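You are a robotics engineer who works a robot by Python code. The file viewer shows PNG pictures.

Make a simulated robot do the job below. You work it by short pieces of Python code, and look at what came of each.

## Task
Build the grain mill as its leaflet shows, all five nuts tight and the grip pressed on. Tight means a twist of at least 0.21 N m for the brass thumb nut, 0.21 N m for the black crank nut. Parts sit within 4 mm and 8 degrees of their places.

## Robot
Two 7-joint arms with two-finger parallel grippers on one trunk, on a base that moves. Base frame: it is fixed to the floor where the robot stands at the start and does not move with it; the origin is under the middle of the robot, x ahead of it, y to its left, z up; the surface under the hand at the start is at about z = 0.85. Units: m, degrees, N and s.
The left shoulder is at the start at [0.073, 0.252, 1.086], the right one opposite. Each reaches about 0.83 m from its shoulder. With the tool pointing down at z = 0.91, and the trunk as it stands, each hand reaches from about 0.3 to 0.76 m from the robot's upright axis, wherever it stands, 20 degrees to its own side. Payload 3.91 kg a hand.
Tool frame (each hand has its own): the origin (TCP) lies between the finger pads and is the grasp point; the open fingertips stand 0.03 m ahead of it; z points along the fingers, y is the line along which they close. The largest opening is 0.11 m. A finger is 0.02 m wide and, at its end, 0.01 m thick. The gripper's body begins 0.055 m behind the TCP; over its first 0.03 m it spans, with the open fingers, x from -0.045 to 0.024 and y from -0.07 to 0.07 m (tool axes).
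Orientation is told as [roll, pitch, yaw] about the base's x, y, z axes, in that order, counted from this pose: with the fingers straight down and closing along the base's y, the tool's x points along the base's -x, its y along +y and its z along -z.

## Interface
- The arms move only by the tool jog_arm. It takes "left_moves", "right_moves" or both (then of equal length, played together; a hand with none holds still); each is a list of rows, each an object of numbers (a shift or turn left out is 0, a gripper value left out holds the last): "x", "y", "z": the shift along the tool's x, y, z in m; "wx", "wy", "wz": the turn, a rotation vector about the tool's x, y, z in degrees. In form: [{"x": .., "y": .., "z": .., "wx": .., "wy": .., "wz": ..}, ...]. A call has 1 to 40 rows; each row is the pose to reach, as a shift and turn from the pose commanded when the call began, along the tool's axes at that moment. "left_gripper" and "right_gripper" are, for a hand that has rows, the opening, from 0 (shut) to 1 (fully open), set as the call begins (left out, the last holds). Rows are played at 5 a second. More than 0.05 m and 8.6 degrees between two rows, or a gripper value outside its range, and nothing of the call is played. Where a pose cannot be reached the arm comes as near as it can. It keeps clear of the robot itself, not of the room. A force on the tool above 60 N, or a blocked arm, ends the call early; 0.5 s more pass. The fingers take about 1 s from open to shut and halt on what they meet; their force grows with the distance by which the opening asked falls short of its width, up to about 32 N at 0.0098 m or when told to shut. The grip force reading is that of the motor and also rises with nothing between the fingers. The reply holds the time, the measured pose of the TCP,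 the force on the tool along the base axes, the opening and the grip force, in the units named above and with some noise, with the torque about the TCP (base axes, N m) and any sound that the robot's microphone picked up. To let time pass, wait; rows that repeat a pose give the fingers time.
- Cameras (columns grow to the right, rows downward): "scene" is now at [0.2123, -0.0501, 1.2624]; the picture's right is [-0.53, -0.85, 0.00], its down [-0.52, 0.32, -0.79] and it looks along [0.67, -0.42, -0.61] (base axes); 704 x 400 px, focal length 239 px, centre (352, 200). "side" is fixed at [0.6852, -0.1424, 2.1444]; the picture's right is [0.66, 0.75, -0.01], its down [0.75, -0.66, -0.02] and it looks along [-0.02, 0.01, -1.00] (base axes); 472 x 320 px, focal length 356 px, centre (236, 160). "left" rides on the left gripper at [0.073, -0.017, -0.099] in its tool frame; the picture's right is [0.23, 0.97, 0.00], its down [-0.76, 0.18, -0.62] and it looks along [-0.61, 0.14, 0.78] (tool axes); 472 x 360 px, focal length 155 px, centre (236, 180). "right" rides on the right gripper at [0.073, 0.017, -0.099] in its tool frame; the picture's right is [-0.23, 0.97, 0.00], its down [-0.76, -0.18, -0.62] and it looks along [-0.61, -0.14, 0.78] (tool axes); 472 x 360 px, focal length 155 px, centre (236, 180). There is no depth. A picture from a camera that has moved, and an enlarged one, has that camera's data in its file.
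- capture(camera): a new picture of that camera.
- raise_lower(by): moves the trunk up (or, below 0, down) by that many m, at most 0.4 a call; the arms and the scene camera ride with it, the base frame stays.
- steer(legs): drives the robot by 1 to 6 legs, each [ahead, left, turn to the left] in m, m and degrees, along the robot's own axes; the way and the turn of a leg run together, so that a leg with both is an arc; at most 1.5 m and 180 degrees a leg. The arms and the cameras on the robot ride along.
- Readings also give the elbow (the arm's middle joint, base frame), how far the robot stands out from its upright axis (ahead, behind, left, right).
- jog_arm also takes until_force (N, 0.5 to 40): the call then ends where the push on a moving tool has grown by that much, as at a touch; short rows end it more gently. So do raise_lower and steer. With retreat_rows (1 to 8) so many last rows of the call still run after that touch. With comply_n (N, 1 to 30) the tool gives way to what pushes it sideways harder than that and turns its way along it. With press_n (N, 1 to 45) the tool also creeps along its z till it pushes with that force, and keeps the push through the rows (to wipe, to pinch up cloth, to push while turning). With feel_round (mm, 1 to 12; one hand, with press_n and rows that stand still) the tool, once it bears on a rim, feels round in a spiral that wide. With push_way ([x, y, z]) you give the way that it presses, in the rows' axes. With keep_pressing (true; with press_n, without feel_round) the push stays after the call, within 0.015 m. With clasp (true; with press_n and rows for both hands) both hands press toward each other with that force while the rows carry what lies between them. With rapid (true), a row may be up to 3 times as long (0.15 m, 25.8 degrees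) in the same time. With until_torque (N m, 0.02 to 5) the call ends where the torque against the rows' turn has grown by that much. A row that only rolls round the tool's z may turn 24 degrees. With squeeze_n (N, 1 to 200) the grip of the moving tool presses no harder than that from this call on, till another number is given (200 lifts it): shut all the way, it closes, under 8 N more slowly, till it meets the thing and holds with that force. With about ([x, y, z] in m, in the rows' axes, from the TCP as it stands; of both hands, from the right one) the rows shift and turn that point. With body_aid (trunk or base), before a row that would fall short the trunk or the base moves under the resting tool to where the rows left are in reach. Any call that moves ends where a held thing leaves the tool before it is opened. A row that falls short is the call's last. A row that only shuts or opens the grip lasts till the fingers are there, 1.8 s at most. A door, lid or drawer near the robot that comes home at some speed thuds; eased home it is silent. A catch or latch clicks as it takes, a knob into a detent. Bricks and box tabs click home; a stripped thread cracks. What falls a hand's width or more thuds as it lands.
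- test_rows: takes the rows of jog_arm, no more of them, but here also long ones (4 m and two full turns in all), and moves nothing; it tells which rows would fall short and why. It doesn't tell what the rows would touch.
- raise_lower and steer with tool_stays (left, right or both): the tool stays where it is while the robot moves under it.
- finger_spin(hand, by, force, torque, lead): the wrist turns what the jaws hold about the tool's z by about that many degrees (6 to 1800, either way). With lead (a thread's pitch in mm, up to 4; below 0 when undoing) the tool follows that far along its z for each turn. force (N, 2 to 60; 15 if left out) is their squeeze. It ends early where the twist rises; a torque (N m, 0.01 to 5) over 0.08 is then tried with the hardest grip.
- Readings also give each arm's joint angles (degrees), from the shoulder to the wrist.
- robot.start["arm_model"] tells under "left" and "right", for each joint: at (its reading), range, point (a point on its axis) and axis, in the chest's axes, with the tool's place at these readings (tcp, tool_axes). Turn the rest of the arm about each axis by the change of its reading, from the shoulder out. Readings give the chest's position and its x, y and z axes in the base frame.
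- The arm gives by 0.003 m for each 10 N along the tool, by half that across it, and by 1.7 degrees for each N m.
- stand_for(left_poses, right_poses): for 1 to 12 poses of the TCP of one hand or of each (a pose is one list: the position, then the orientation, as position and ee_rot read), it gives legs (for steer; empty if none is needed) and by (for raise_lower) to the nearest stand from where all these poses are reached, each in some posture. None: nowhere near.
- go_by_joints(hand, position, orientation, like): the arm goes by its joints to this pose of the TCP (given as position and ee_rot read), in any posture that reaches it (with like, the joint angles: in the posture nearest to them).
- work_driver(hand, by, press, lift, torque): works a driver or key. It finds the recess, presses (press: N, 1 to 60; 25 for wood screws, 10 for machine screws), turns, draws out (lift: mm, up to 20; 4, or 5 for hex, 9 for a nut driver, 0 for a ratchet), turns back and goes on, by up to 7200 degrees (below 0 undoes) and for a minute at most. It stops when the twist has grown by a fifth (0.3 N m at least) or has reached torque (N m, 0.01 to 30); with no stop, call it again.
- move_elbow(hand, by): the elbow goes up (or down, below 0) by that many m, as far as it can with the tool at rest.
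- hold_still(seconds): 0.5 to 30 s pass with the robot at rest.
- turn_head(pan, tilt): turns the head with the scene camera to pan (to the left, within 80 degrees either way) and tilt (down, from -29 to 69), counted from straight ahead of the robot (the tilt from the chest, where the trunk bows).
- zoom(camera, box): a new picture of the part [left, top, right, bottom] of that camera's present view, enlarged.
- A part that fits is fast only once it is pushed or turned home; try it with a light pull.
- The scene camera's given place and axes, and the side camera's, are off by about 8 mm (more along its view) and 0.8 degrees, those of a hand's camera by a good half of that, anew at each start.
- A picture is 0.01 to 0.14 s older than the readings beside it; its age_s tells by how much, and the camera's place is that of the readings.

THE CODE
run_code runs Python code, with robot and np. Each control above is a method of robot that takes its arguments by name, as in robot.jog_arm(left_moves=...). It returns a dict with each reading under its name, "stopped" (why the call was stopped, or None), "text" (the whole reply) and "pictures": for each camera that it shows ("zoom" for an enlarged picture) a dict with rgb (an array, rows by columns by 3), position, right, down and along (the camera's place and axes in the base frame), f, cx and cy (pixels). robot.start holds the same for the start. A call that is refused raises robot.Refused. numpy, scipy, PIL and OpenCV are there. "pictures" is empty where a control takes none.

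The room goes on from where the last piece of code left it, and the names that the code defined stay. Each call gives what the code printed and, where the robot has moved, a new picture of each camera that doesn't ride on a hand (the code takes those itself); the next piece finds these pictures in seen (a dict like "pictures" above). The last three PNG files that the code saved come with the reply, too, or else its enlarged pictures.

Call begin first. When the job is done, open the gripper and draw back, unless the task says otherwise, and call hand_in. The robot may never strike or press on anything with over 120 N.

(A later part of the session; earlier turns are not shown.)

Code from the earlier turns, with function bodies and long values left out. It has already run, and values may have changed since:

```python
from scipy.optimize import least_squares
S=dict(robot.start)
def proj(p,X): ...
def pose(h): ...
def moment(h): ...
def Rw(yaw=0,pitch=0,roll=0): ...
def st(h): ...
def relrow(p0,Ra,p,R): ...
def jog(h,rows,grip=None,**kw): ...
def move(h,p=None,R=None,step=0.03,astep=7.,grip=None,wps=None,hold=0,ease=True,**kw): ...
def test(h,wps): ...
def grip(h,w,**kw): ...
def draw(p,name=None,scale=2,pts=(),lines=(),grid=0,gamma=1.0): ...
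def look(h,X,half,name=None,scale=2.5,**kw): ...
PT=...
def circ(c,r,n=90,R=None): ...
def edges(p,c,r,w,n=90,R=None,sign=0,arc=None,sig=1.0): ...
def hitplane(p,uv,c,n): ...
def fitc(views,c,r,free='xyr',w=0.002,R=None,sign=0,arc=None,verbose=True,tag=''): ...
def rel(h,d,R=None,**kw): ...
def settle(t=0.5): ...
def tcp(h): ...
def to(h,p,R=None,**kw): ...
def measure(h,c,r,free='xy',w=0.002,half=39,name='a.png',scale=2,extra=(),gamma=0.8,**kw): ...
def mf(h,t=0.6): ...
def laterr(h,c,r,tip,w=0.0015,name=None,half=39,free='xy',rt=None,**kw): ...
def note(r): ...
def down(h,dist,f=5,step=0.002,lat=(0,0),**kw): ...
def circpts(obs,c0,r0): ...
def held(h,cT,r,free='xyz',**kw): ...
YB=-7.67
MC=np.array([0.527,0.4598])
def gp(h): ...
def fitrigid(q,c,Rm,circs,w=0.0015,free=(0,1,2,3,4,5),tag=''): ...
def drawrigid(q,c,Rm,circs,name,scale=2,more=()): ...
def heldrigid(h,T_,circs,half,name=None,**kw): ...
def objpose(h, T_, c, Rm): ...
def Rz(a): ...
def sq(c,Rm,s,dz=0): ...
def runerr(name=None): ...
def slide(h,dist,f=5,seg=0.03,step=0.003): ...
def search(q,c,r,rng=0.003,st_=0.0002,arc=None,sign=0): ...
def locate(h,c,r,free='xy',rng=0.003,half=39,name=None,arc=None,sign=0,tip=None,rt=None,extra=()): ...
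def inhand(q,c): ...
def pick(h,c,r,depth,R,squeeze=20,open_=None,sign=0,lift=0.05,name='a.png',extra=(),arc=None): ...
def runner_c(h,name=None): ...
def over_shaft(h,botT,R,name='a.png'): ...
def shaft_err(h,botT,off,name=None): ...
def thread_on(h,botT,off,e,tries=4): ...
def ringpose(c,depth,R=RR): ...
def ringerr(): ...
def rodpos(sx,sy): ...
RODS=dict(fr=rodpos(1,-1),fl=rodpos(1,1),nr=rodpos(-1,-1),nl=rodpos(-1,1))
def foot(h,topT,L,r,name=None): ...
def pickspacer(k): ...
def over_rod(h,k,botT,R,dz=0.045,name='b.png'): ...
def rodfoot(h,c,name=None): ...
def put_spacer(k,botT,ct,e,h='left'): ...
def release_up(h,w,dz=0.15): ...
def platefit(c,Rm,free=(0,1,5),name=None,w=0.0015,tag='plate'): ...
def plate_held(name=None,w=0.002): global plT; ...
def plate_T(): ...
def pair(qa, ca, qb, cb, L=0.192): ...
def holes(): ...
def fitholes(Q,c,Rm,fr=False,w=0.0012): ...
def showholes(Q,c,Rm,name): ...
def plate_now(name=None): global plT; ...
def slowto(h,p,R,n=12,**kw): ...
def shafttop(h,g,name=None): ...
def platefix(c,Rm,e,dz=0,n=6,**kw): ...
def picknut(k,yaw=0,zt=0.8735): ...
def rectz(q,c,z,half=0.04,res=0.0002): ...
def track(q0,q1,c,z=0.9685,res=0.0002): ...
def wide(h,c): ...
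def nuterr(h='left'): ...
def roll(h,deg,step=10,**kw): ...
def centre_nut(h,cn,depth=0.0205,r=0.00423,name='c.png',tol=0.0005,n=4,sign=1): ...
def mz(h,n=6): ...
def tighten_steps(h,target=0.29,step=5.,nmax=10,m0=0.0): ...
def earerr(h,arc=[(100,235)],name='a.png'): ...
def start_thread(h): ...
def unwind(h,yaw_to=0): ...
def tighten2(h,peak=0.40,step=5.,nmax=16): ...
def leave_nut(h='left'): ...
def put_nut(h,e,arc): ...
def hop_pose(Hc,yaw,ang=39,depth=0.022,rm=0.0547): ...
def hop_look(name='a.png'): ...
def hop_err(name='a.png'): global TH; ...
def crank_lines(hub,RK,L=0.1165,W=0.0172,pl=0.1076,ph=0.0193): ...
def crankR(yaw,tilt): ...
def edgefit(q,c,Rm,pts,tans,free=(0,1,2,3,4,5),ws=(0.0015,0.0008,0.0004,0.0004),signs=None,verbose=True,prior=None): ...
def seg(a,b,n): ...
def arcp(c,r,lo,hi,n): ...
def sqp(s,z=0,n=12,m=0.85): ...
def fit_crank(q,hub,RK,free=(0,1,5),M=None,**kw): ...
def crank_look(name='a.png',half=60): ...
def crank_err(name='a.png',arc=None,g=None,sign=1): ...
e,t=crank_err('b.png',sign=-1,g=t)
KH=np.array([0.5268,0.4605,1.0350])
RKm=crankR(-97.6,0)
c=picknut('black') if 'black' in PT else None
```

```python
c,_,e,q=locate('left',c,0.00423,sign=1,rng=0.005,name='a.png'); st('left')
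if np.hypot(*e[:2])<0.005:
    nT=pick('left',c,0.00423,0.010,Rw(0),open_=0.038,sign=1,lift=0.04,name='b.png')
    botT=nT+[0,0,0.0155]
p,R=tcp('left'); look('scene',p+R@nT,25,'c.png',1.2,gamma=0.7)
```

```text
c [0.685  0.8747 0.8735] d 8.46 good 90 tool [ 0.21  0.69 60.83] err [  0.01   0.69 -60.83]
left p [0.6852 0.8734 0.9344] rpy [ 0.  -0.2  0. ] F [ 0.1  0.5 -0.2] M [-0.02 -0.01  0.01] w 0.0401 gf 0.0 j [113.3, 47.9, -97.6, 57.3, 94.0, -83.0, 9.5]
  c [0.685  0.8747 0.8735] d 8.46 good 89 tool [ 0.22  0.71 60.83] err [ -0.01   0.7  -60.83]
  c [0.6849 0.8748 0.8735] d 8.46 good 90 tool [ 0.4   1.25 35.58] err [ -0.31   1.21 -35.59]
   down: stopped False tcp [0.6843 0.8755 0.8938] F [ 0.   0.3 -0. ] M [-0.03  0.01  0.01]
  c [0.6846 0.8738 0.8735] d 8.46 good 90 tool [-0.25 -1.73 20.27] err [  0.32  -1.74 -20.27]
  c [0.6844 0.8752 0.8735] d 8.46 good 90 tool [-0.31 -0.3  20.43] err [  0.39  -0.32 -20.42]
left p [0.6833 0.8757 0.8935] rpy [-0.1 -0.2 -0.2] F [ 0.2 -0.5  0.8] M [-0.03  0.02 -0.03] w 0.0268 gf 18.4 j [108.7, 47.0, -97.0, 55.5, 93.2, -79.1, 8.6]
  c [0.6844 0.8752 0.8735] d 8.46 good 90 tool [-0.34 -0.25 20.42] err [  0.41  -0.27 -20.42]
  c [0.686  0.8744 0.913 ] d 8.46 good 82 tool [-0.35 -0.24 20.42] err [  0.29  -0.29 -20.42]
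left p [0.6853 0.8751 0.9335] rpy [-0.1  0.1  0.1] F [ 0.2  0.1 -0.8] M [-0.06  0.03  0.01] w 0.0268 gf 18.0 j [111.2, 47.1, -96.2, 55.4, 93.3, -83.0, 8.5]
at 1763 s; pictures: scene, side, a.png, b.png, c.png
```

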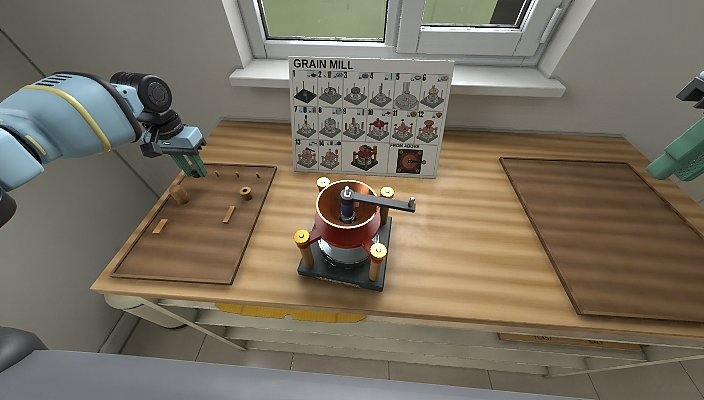

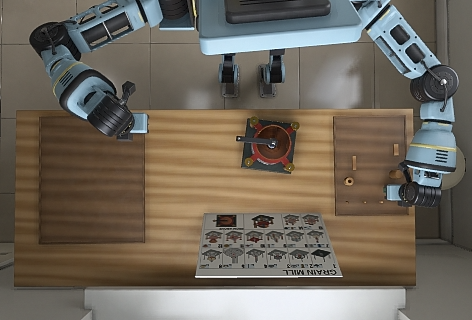

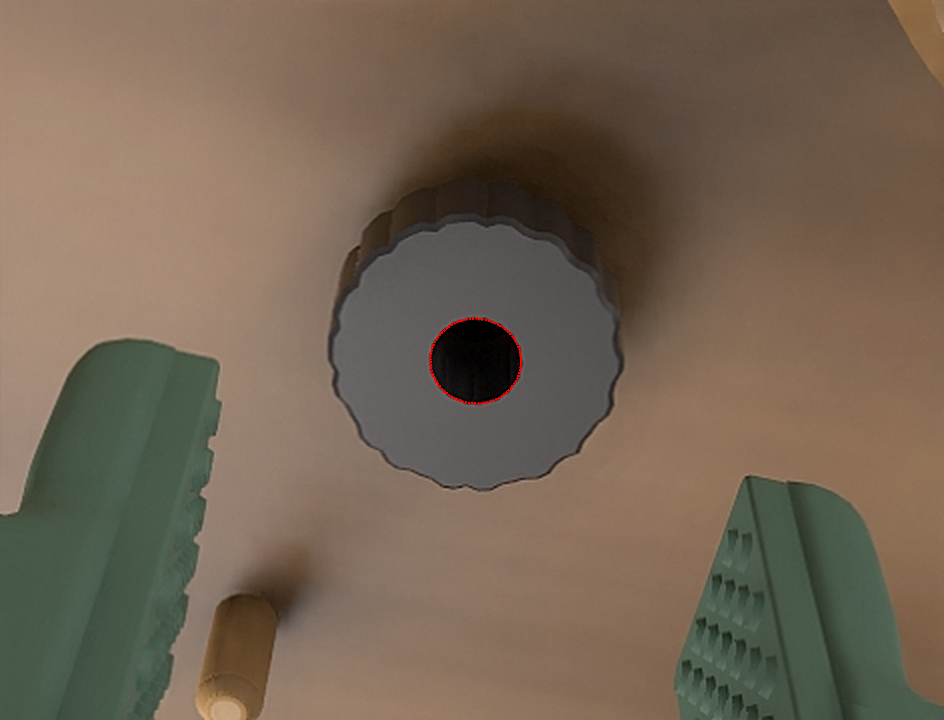

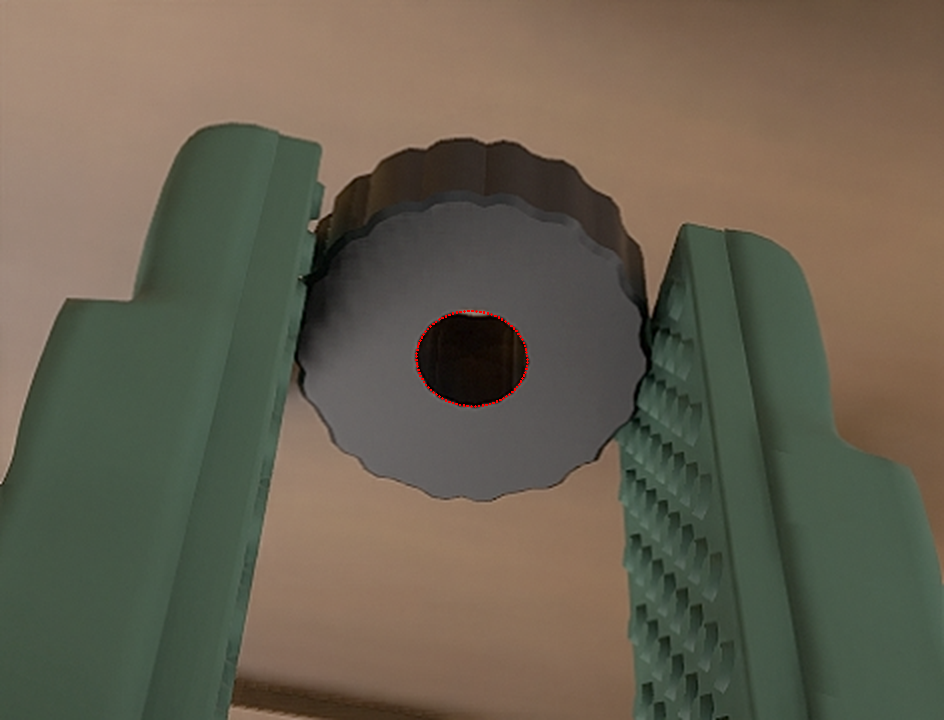

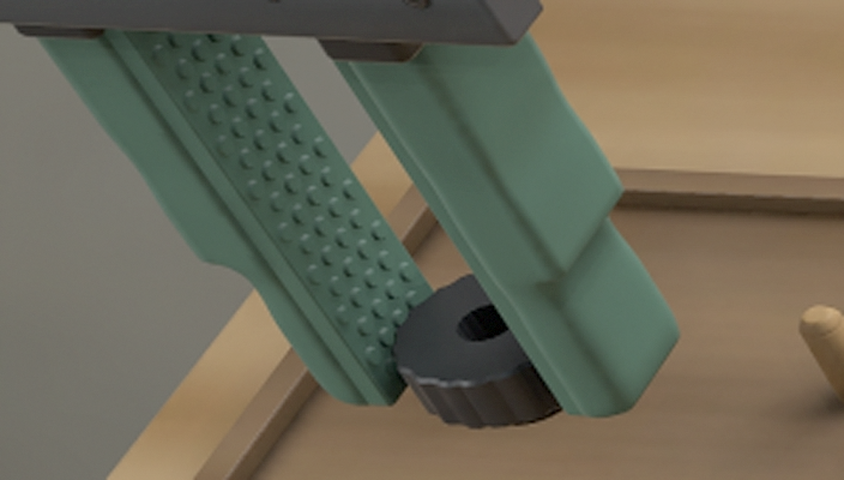

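```python
p,_=pose('left'); move('left',[0.62,0.80,1.14],Rw(0))
RKm=crankR(-97.6,0); RR=Rw(-97.6,62,0); print(RR.T.round(2))
Pc=KH+RKm[:,0]*0.102-[0,0,0.008]; pr=Pc-RR[:,2]*0.020
pre=pr-RR[:,2]*0.05
print(pr,test('right',[(pre+[0,-0.03,0.06],RR),(pre,RR),(pr,RR)]))
st('right')
```

```text
[[ 0.06  0.47  0.88]
 [ 0.99 -0.13  0.  ]
 [ 0.12  0.88 -0.47]]
[0.511  0.3419 1.0364] every row is in reach
right p [0.4923 0.0628 1.1712] rpy [-0.2 -0.2 -1.2] F [-0.1  0.2  0.3] M [ 0.01 -0.01  0.02] w 0.0183 gf 0.0 j [129.3, 64.2, -74.9, 108.6, -73.1, 115.1, -130.2]
at 1765 s; pictures: scene, side
```

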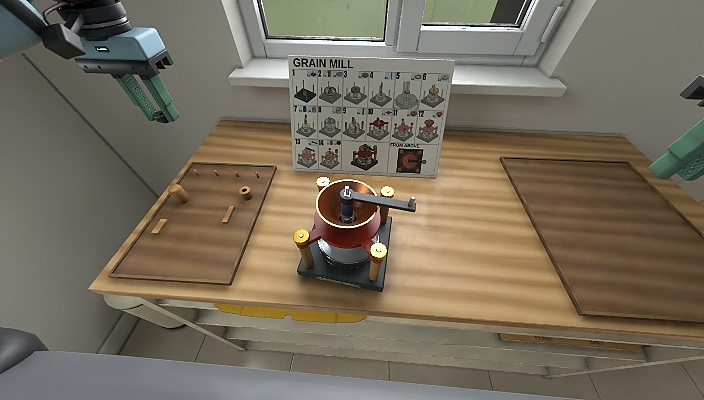

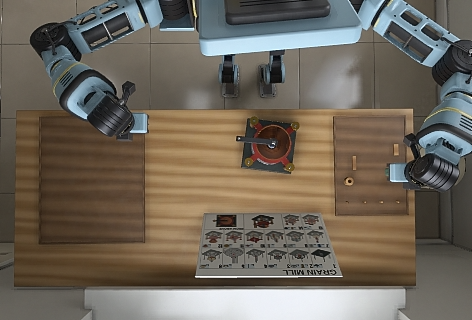

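```python
move('right',[0.50,0.16,1.14],Rw(-97.6,20,0),astep=8,grip=0.04/0.11); st('right')
move('right',pre+[0,-0.03,0.05],RR,astep=8); st('right'); print(S['right_elbow'])
move('right',pre,RR,step=0.015); settle(); st('right'); print(S['right_elbow'])
RKd=crankR(-96,2.5)
qa=look('right',KH+RKm[:,0]*0.07,70,'a.png',2,lines=crank_lines(KH,RKd),gamma=0.8)
```

```text
right p [0.4984 0.1609 1.1393] rpy [  0.2  20.  -97.7] F [ 0.2 -0.5 -0.5] M [ 0.01 -0.02 -0.03] w 0.0402 gf 0.0 j [124.6, 63.2, -76.3, 114.8, -65.8, 91.2, -26.3]
right p [0.5055 0.2671 1.1108] rpy [ -0.6  61.9 -98. ] F [ 0.4  0.2 -0.1] M [-0.02 -0.03 -0.02] w 0.0402 gf 0.1 j [103.0, 66.5, -72.0, 122.2, -54.1, 46.1, -39.6]
[0.1272, -0.2823, 1.1482]
right p [0.504  0.2998 1.0586] rpy [  0.3  62.1 -97.2] F [-0.1  0.1  0.6] M [ 0.01 -0.    0.  ] w 0.0402 gf 0.0 j [98.5, 62.4, -76.2, 123.7, -62.7, 38.8, -37.8]
[0.1543, -0.2906, 1.1303]
at 1773 s; pictures: scene, side, a.png
```

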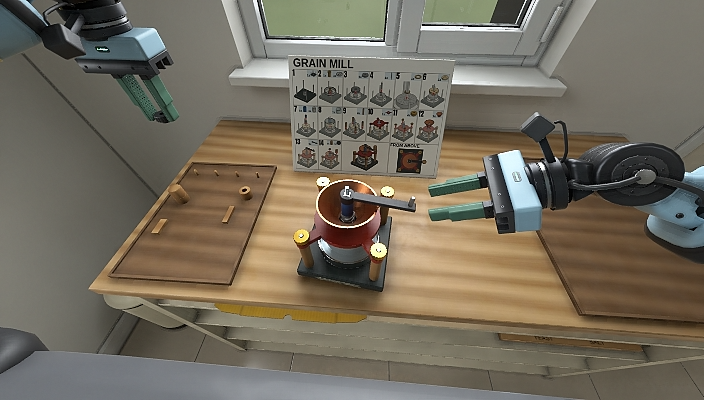

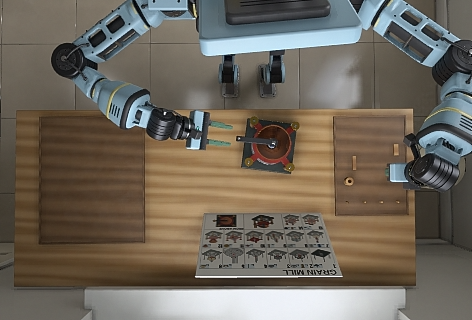

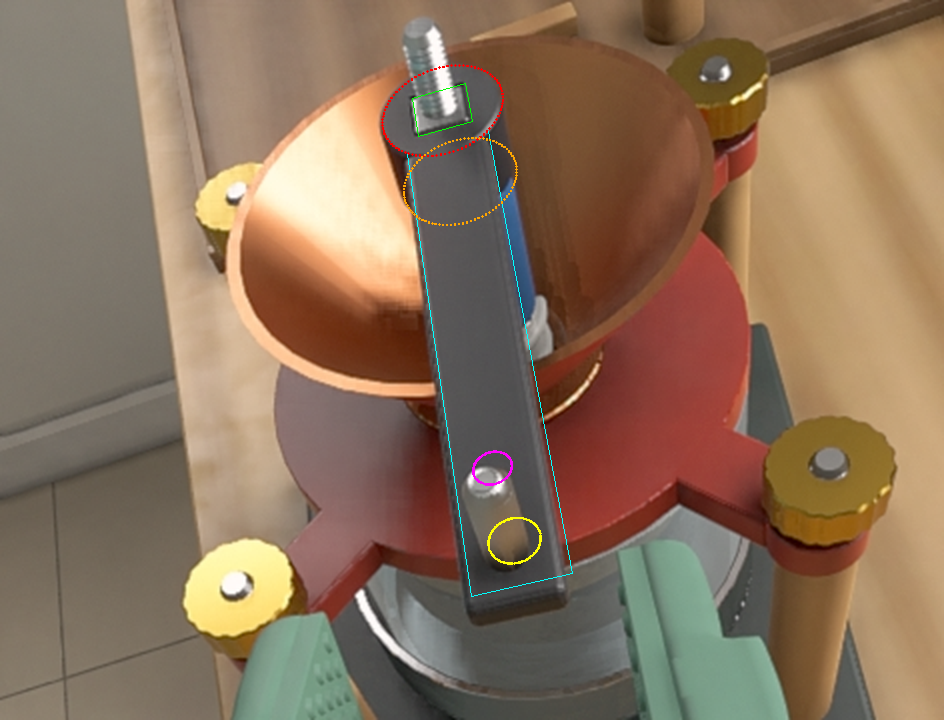

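```python
def fit_pin(q,uv,KH,x0=(-96,2.5)):
    s=least_squares(lambda x: proj(q,KH+crankR(*x)@np.array([0.1076,0,0.0193]))*2-np.array(uv),x0); return s.x
yk,tk=fit_pin(qa,(486,480),KH); print(yk,tk)
RKd=crankR(yk,tk); RR=Rw(yk,62+tk,0)
Pc=KH+RKd@np.array([0.103,0,-0.004]); pr=Pc-RR[:,2]*0.020
to('right',pr-RR[:,2]*0.025,RR,step=0.008); settle()
p0,Ra=pose('right'); e=pr-tcp('right')[0]
r=jog('right',[relrow(p0,Ra,p0+e*(i+1)/10,RR) for i in range(10)],until_force=3); settle(); st('right'); print((pr-tcp('right')[0])*1000)
qa=look('right',KH+RKm[:,0]*0.07,80,'a.png',2,lines=crank_lines(KH,RKd),gamma=0.8)
look('scene',KH+RKm[:,0]*0.09,40,'c.png',1.5,gamma=0.8)
```

```text
-96.77289527675752 3.5391252761019825
right p [0.5114 0.3408 1.033 ] rpy [ -0.3  65.8 -96.9] F [ 0.2  0.3 -0.1] M [ 0.03 -0.    0.03] w 0.0402 gf 0.1 j [94.9, 55.4, -79.0, 120.9, -66.1, 32.0, -38.8]
[ 1.014  -0.0516 -0.1483]
at 1778 s; pictures: scene, side, a.png, c.png
```

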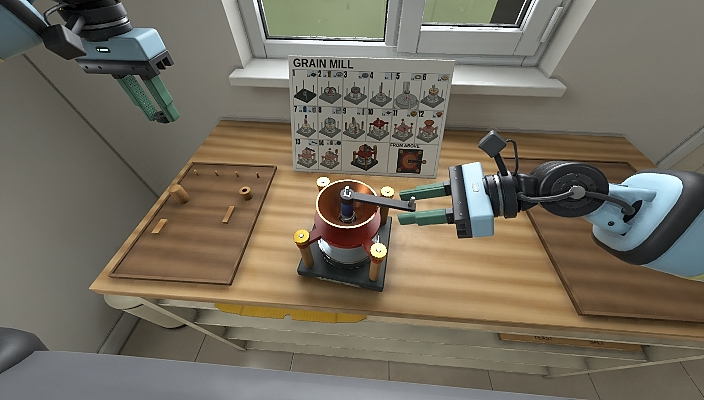

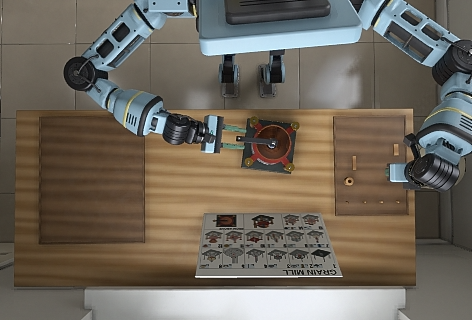

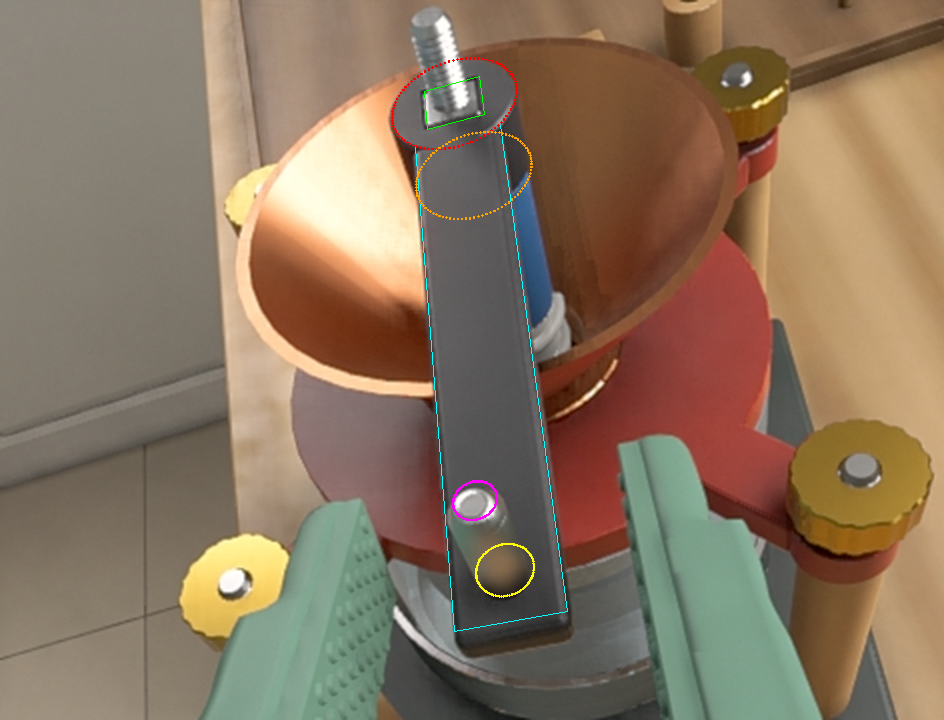

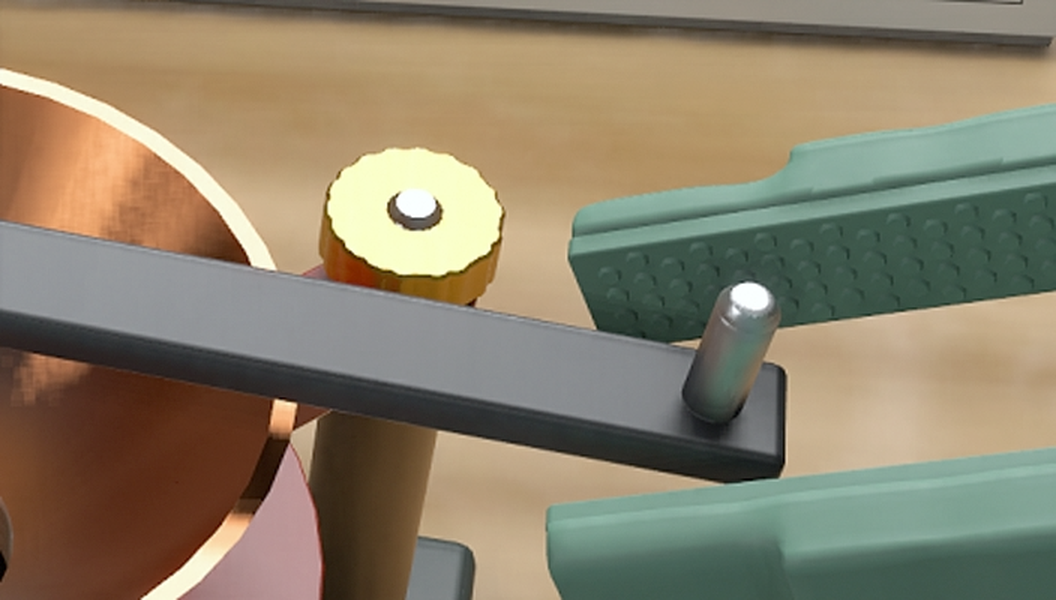

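```python
grip('right',0,squeeze_n=12); settle(); st('right')
p,R=tcp('right'); TR=(R.T@(KH-p),R.T@RKd)
pg,Rg=objpose('right',TR,KH,crankR(-97.4,0.3))
r=slowto('right',pg,Rg,n=10,until_force=5); st('right'); print(mf('right',1),moment('right'))
qa=look('right',KH+RKm[:,0]*0.07,80,'a.png',2,lines=crank_lines(KH,RKm),gamma=0.8)
look('scene',KH+RKm[:,0]*0.05,50,'c.png',1.5,gamma=0.8)
```

```text
right p [0.5117 0.3408 1.0329] rpy [ -0.3  65.8 -97. ] F [-0.2 -0.5 -0.8] M [-0.01 -0.02 -0.01] w 0.018 gf 9.8 j [94.9, 55.4, -79.0, 120.9, -66.2, 31.9, -38.7]
right p [0.5107 0.3407 1.0388] rpy [  0.1  62.5 -97.2] F [-0.   0.4 -0.3] M [-0.04  0.02  0.  ] w 0.018 gf 9.5 j [98.9, 55.3, -80.9, 122.0, -70.7, 33.6, -31.8]
[-0.1265  0.3276 -0.37  ] [-0.0216 -0.0056 -0.01  ]
at 1784 s; pictures: scene, side, a.png, c.png
```

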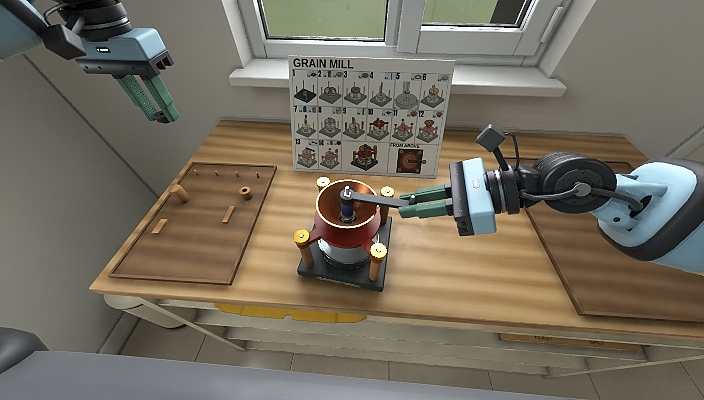

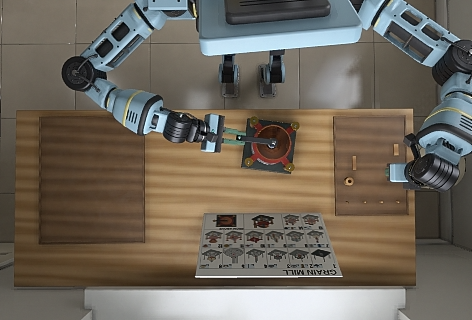

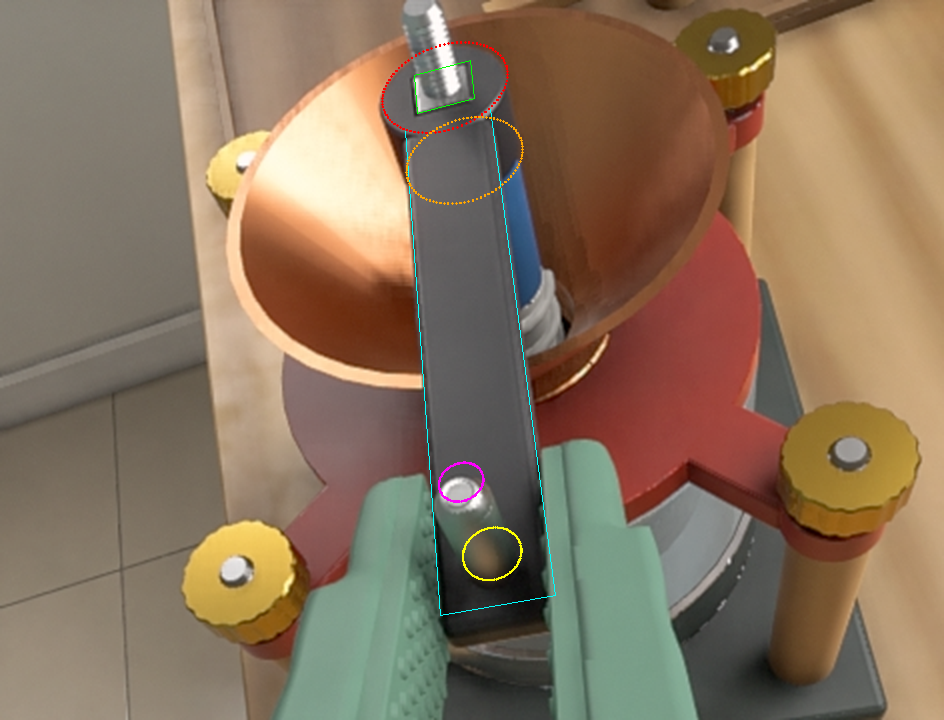

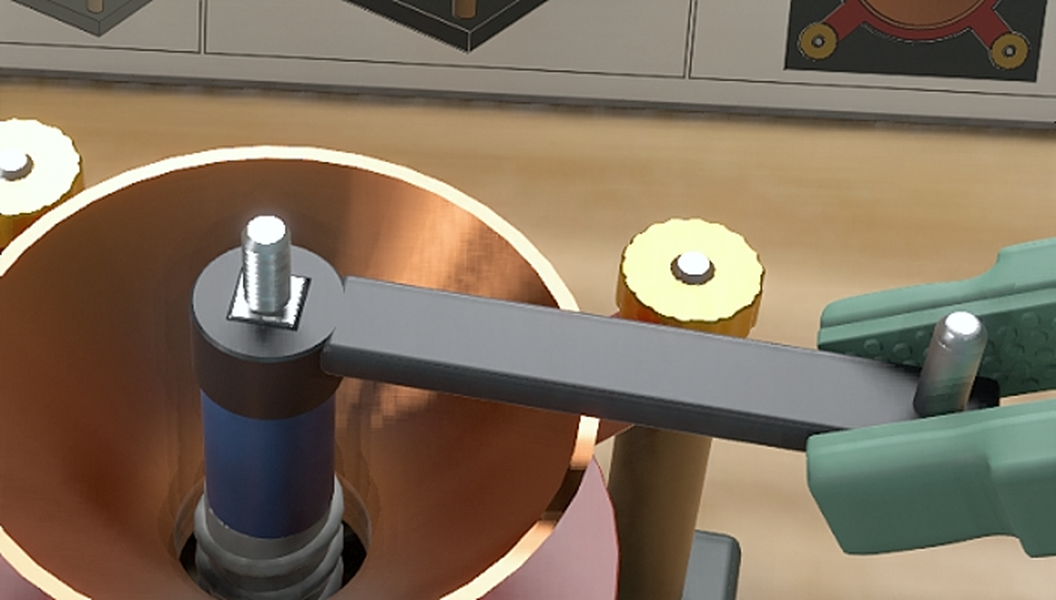

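```python
RODS['shaft']=np.array([0.5268,0.4605,1.0505]); k='shaft'
print(test('left',[(RODS[k]+[0,0,0.11],Rw(YB)),(RODS[k]+[0,0,0.02],Rw(YB)),(RODS[k]+[0,0,0.02],Rw(-90)),(RODS[k]+[0,0,0.02],Rw(-179))]))
move('left',[0.54,0.58,1.16],Rw(YB)); move('left',RODS[k]+[0,0,0.10],Rw(YB),step=0.02)
ct,e=over_rod('left',k,botT,Rw(YB),dz=0.032,name='b.png'); st('right')
Q0=look('left',np.r_[ct[:2],1.0133],100)
ce,re_=fitc(Q0,np.r_[ct[:2],1.0133],0.05315,'xy',w=0.002,arc=[(80,250)],sign=1)
draw(Q0,'a.png',2,lines=[circ(ce,re_)])
```

```text
every row is in reach
left p [0.5271 0.4613 1.1172] rpy [ 0.2 -0.1 -7.9] F [ 0.3 -0.8 -0.7] M [ 0.02 -0.01 -0.03] w 0.0268 gf 18.3 j [126.8, 19.9, -82.9, 97.3, 104.1, -99.8, 71.9]
  c [0.5267 0.461  1.0505] d 6.00 good 90 tool [ 0.87 -1.08 66.92] err [ -1.22  -0.6  -31.  ]
right p [0.5107 0.3404 1.0386] rpy [  0.1  62.4 -97.3] F [ 0.5 -0.1  0.1] M [-0.02 -0.02 -0.01] w 0.018 gf 10.2 j [98.8, 55.3, -80.9, 122.1, -70.7, 33.5, -31.7]
 c [0.5267 0.4613 1.0133] d 106.30 n 41 in 1.00 med 0.08
at 1791 s; pictures: scene, side, b.png, a.png
```

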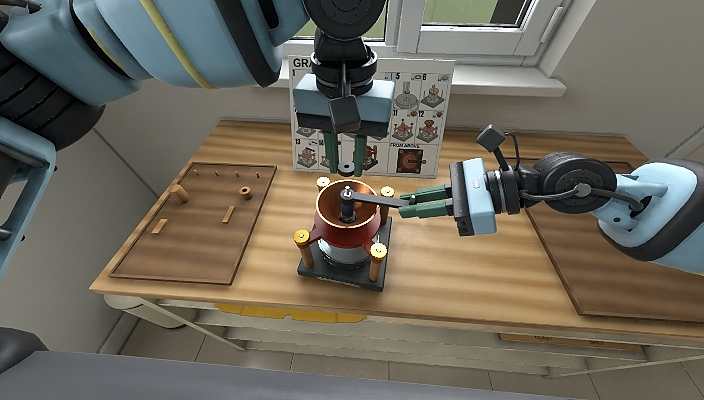

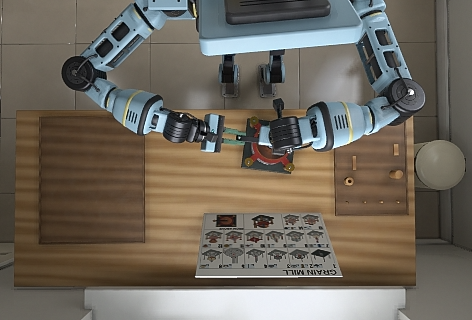

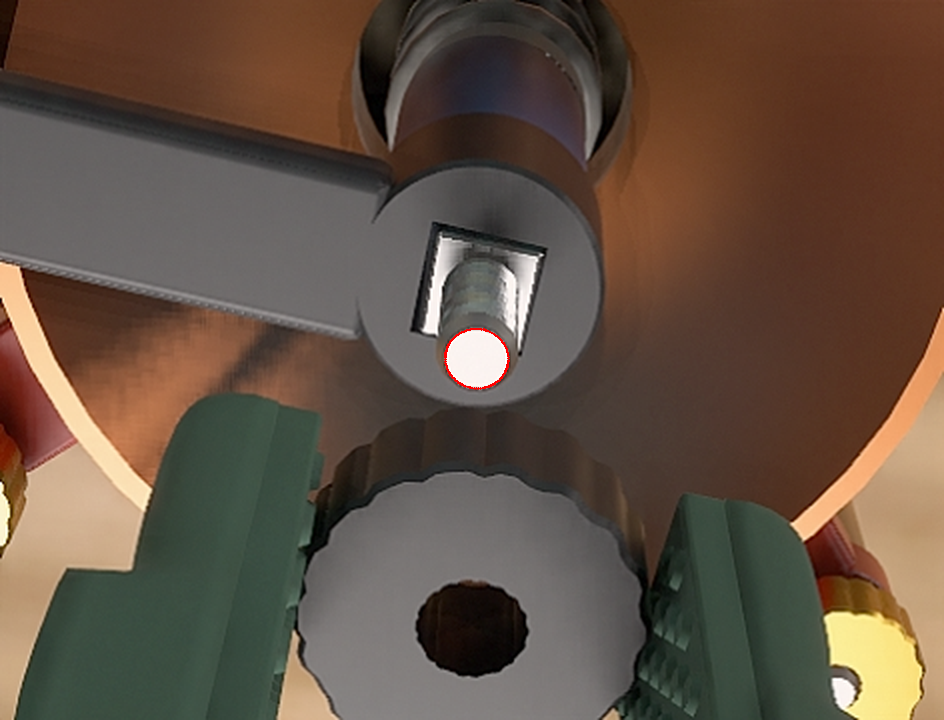

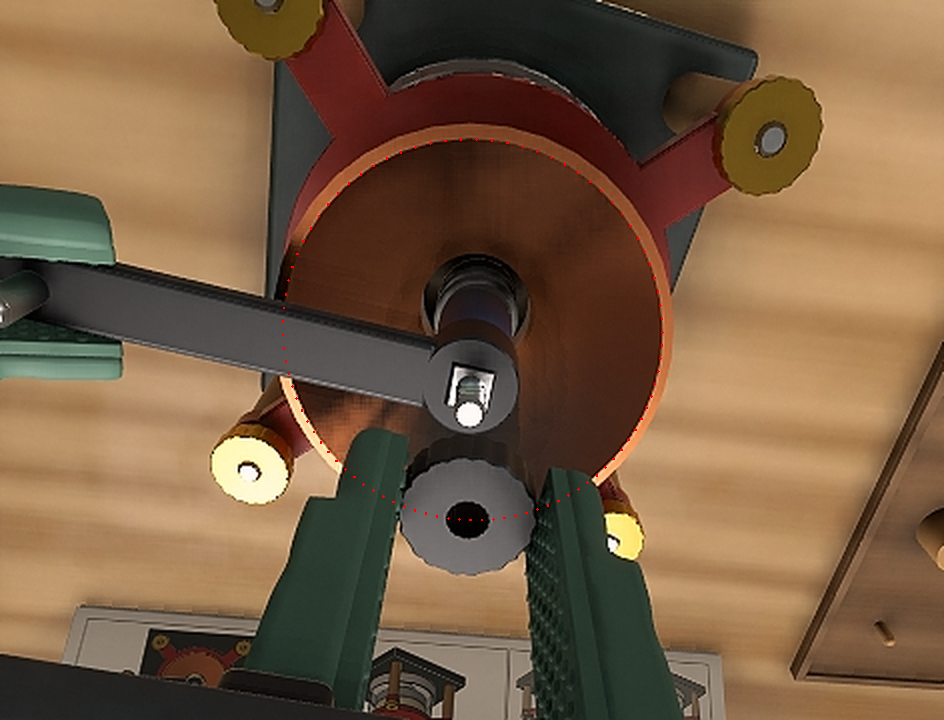

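```python
def earerr(h,arc=[(80,250)],name='a.png',half=100):
    q=look(h,ce,half); c1,_=fitc(q,ce,re_,'xy',w=0.002,arc=arc,sign=1,verbose=False)
    p,R=q['tcp']; e=ct+c1-ce-(p+R@botT); print('   shift',((c1-ce)*1000).round(1),'err',(e*1000).round(2))
    if name: draw(q,name,2,lines=[circ(c1,re_)])
    return e
put_nut('left',e,[(80,250)])
look('scene',ct,35,'b.png',1.5,gamma=0.8); st('right')
```

```text
shift [-0.6 -1.3  0. ] err [ 1.11  0.35 -3.92]
   shift [-0.3 -1.8  0. ] err [ 0.05  0.21 -3.81]
  >> stopped in row 6 (left hand): force
   down: stopped True tcp [0.5272 0.4601 1.086 ] F [-0.1  0.4  0.3] M [-0.01  0.01 -0.01]
nut top z 1.0655824632444353
  c [0.5273 0.4599 1.0656] d 8.46 good 90 tool [-0.35 -0.24 20.42] err [  0.18  -0.26 -20.43]
right p [0.5108 0.3406 1.0385] rpy [  0.1  62.6 -97.5] F [0.5 0.  0.2] M [ 0.01 -0.    0.01] w 0.018 gf 9.6 j [98.8, 55.3, -81.0, 122.1, -71.0, 33.3, -31.5]
at 1796 s; pictures: scene, side, a.png, c.png, b.png
```

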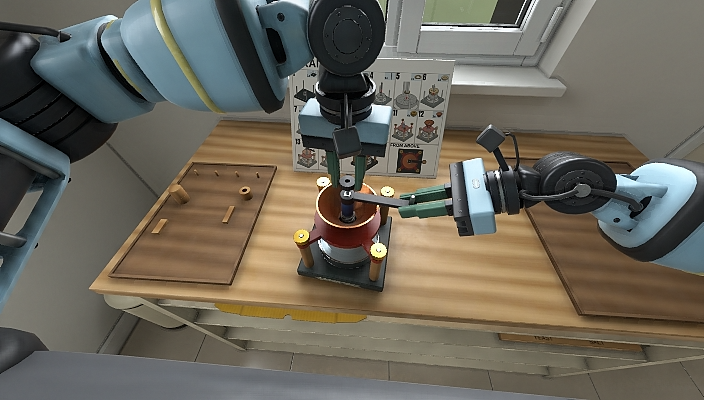

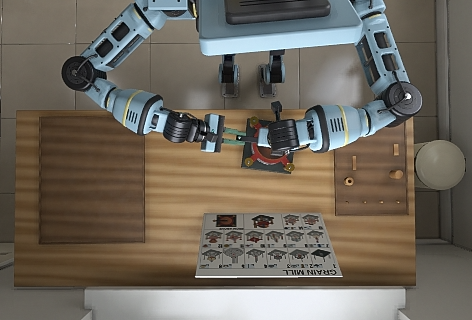

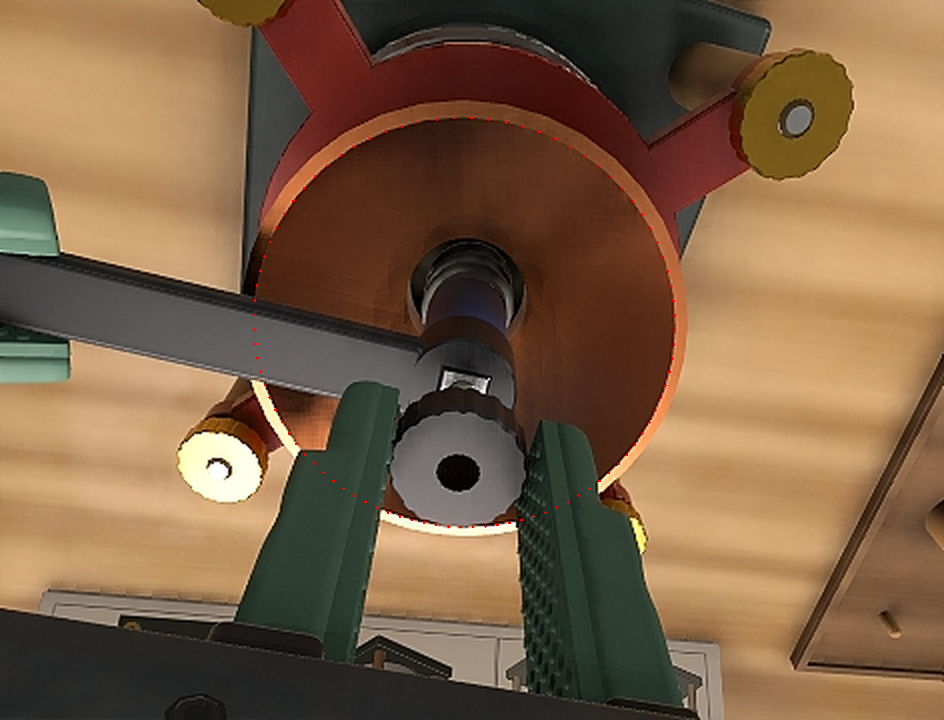

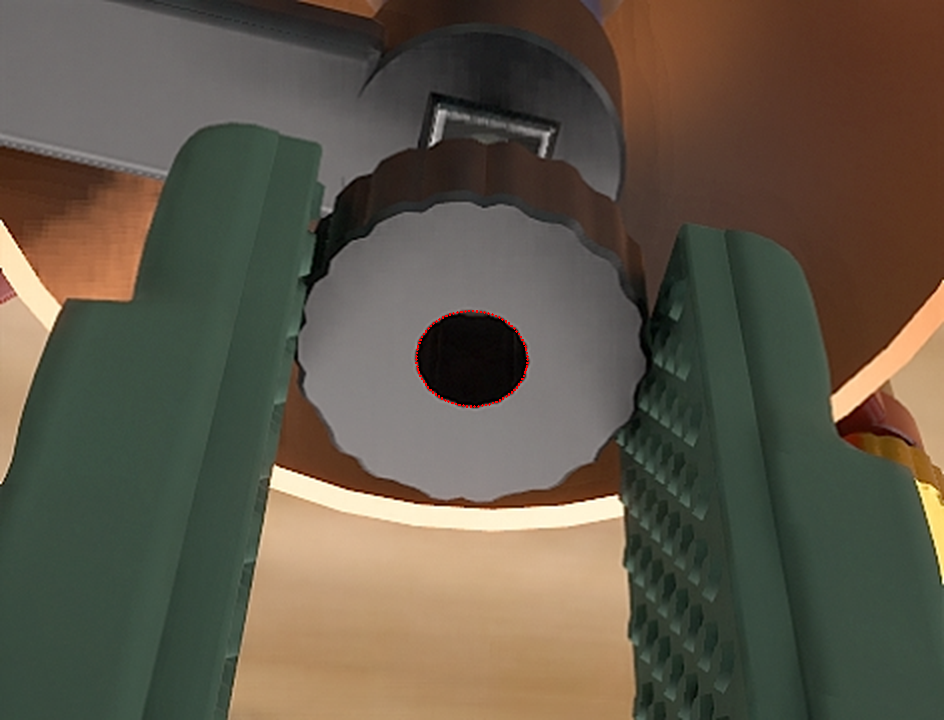

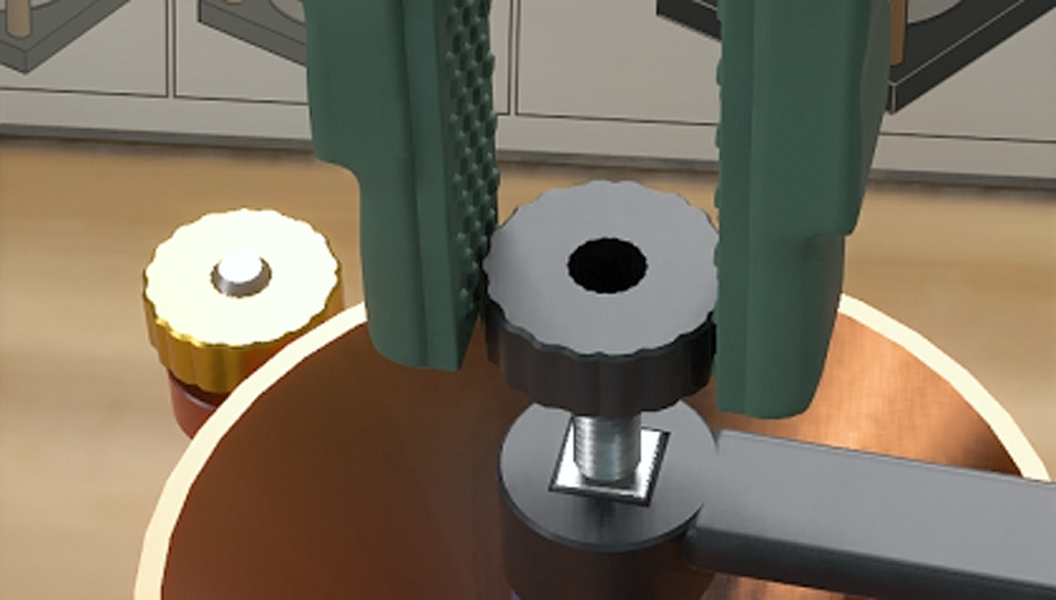

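```python
e=earerr('left',name=None)
p,R=tcp('left'); nb=p+R@botT
q=look('right',ct,30,'a.png',2,gamma=0.7)
ch_,_,_,q=locate('left',KH,0.0128,rng=0.002,arc=[(100,230)],name='b.png'); p,R=q['tcp']; print('hub - nut',(ch_-(p+R@botT))*1000)
```

```text
shift [-0.5 -1.   0. ] err [-1.03  0.09  0.42]
  c [0.5257 0.4599 1.035 ] d 25.60 good 32 tool [ 1.09 -0.45 51.02] err [ -1.48  -0.24 -51.01]
hub - nut [ -1.5524   0.0007 -15.0808]
at 1796 s; pictures: a.png, b.png
```

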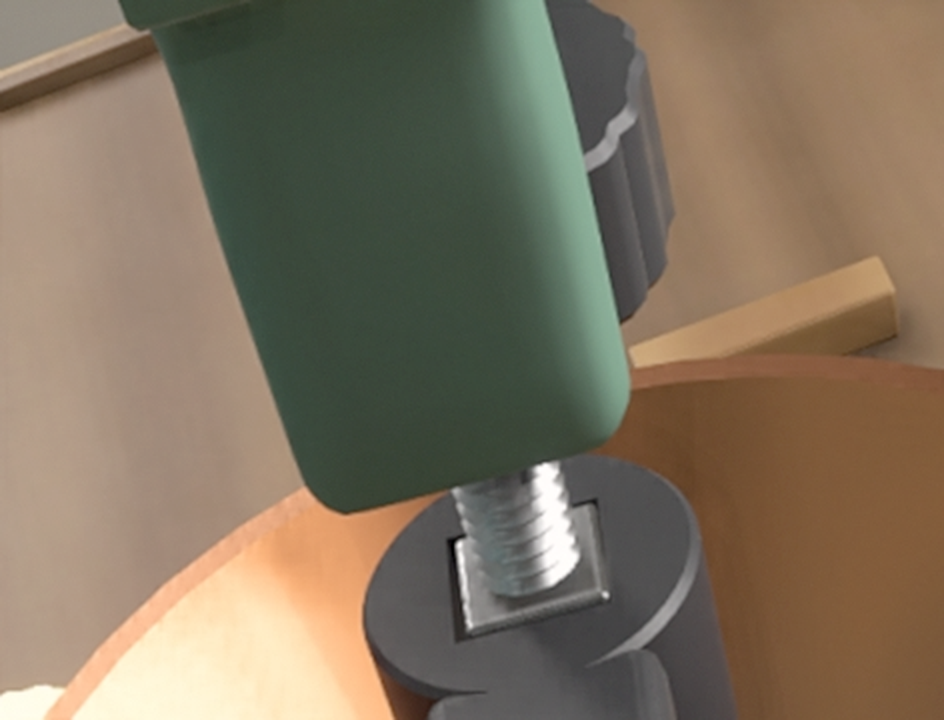

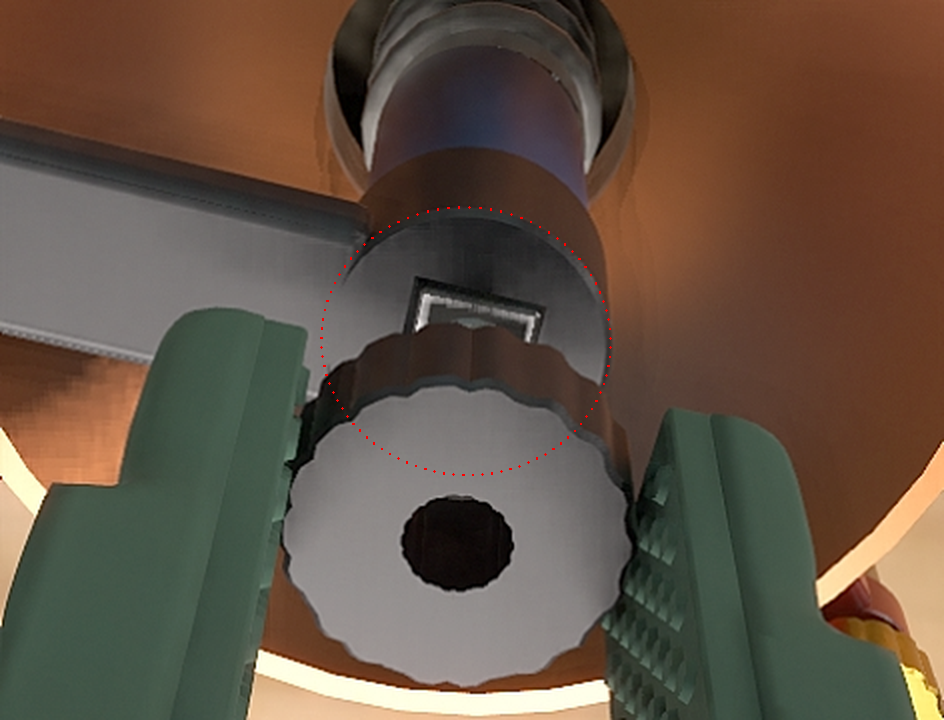

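```python
rel('left',[-0.0011,0,0.001]); settle(); e=earerr('left',name=None)
for i in range(3):
    if np.hypot(*e[:2])<0.0006: break
    rel('left',[e[0]*0.85,e[1]*0.85,0]); settle(); e=earerr('left',name=None)
r,p,F=down('left',0.013,3.0,step=0.001,lat=e[:2]*0.5)
print('nut top z',p[2]-nT[2])
p,R=tcp('left')
c,_,e,q=locate('left',p+R@nT,0.00423,sign=1,name='c.png')
look('scene',ct,35,'b.png',1.5,gamma=0.8); st('right')
```

```text
shift [ 0.1 -1.3  0. ] err [-0.42  0.17 -0.83]
  >> stopped in row 13 (left hand): force
   down: stopped True tcp [0.5265 0.4586 1.0754] F [-0.2  0.3  0.2] M [ 0.02  0.01 -0.01]
nut top z 1.054992458240065
  c [0.5267 0.4583 1.055 ] d 8.46 good 70 tool [-0.3  -0.25 20.42] err [  0.14  -0.26 -20.43]
right p [0.5108 0.3406 1.0385] rpy [  0.   62.5 -97.5] F [ 0.2 -1.  -0.1] M [-0.05  0.03  0.01] w 0.018 gf 9.4 j [98.9, 55.3, -81.0, 122.1, -71.1, 33.4, -31.4]
at 1801 s; pictures: scene, side, c.png, b.png
```

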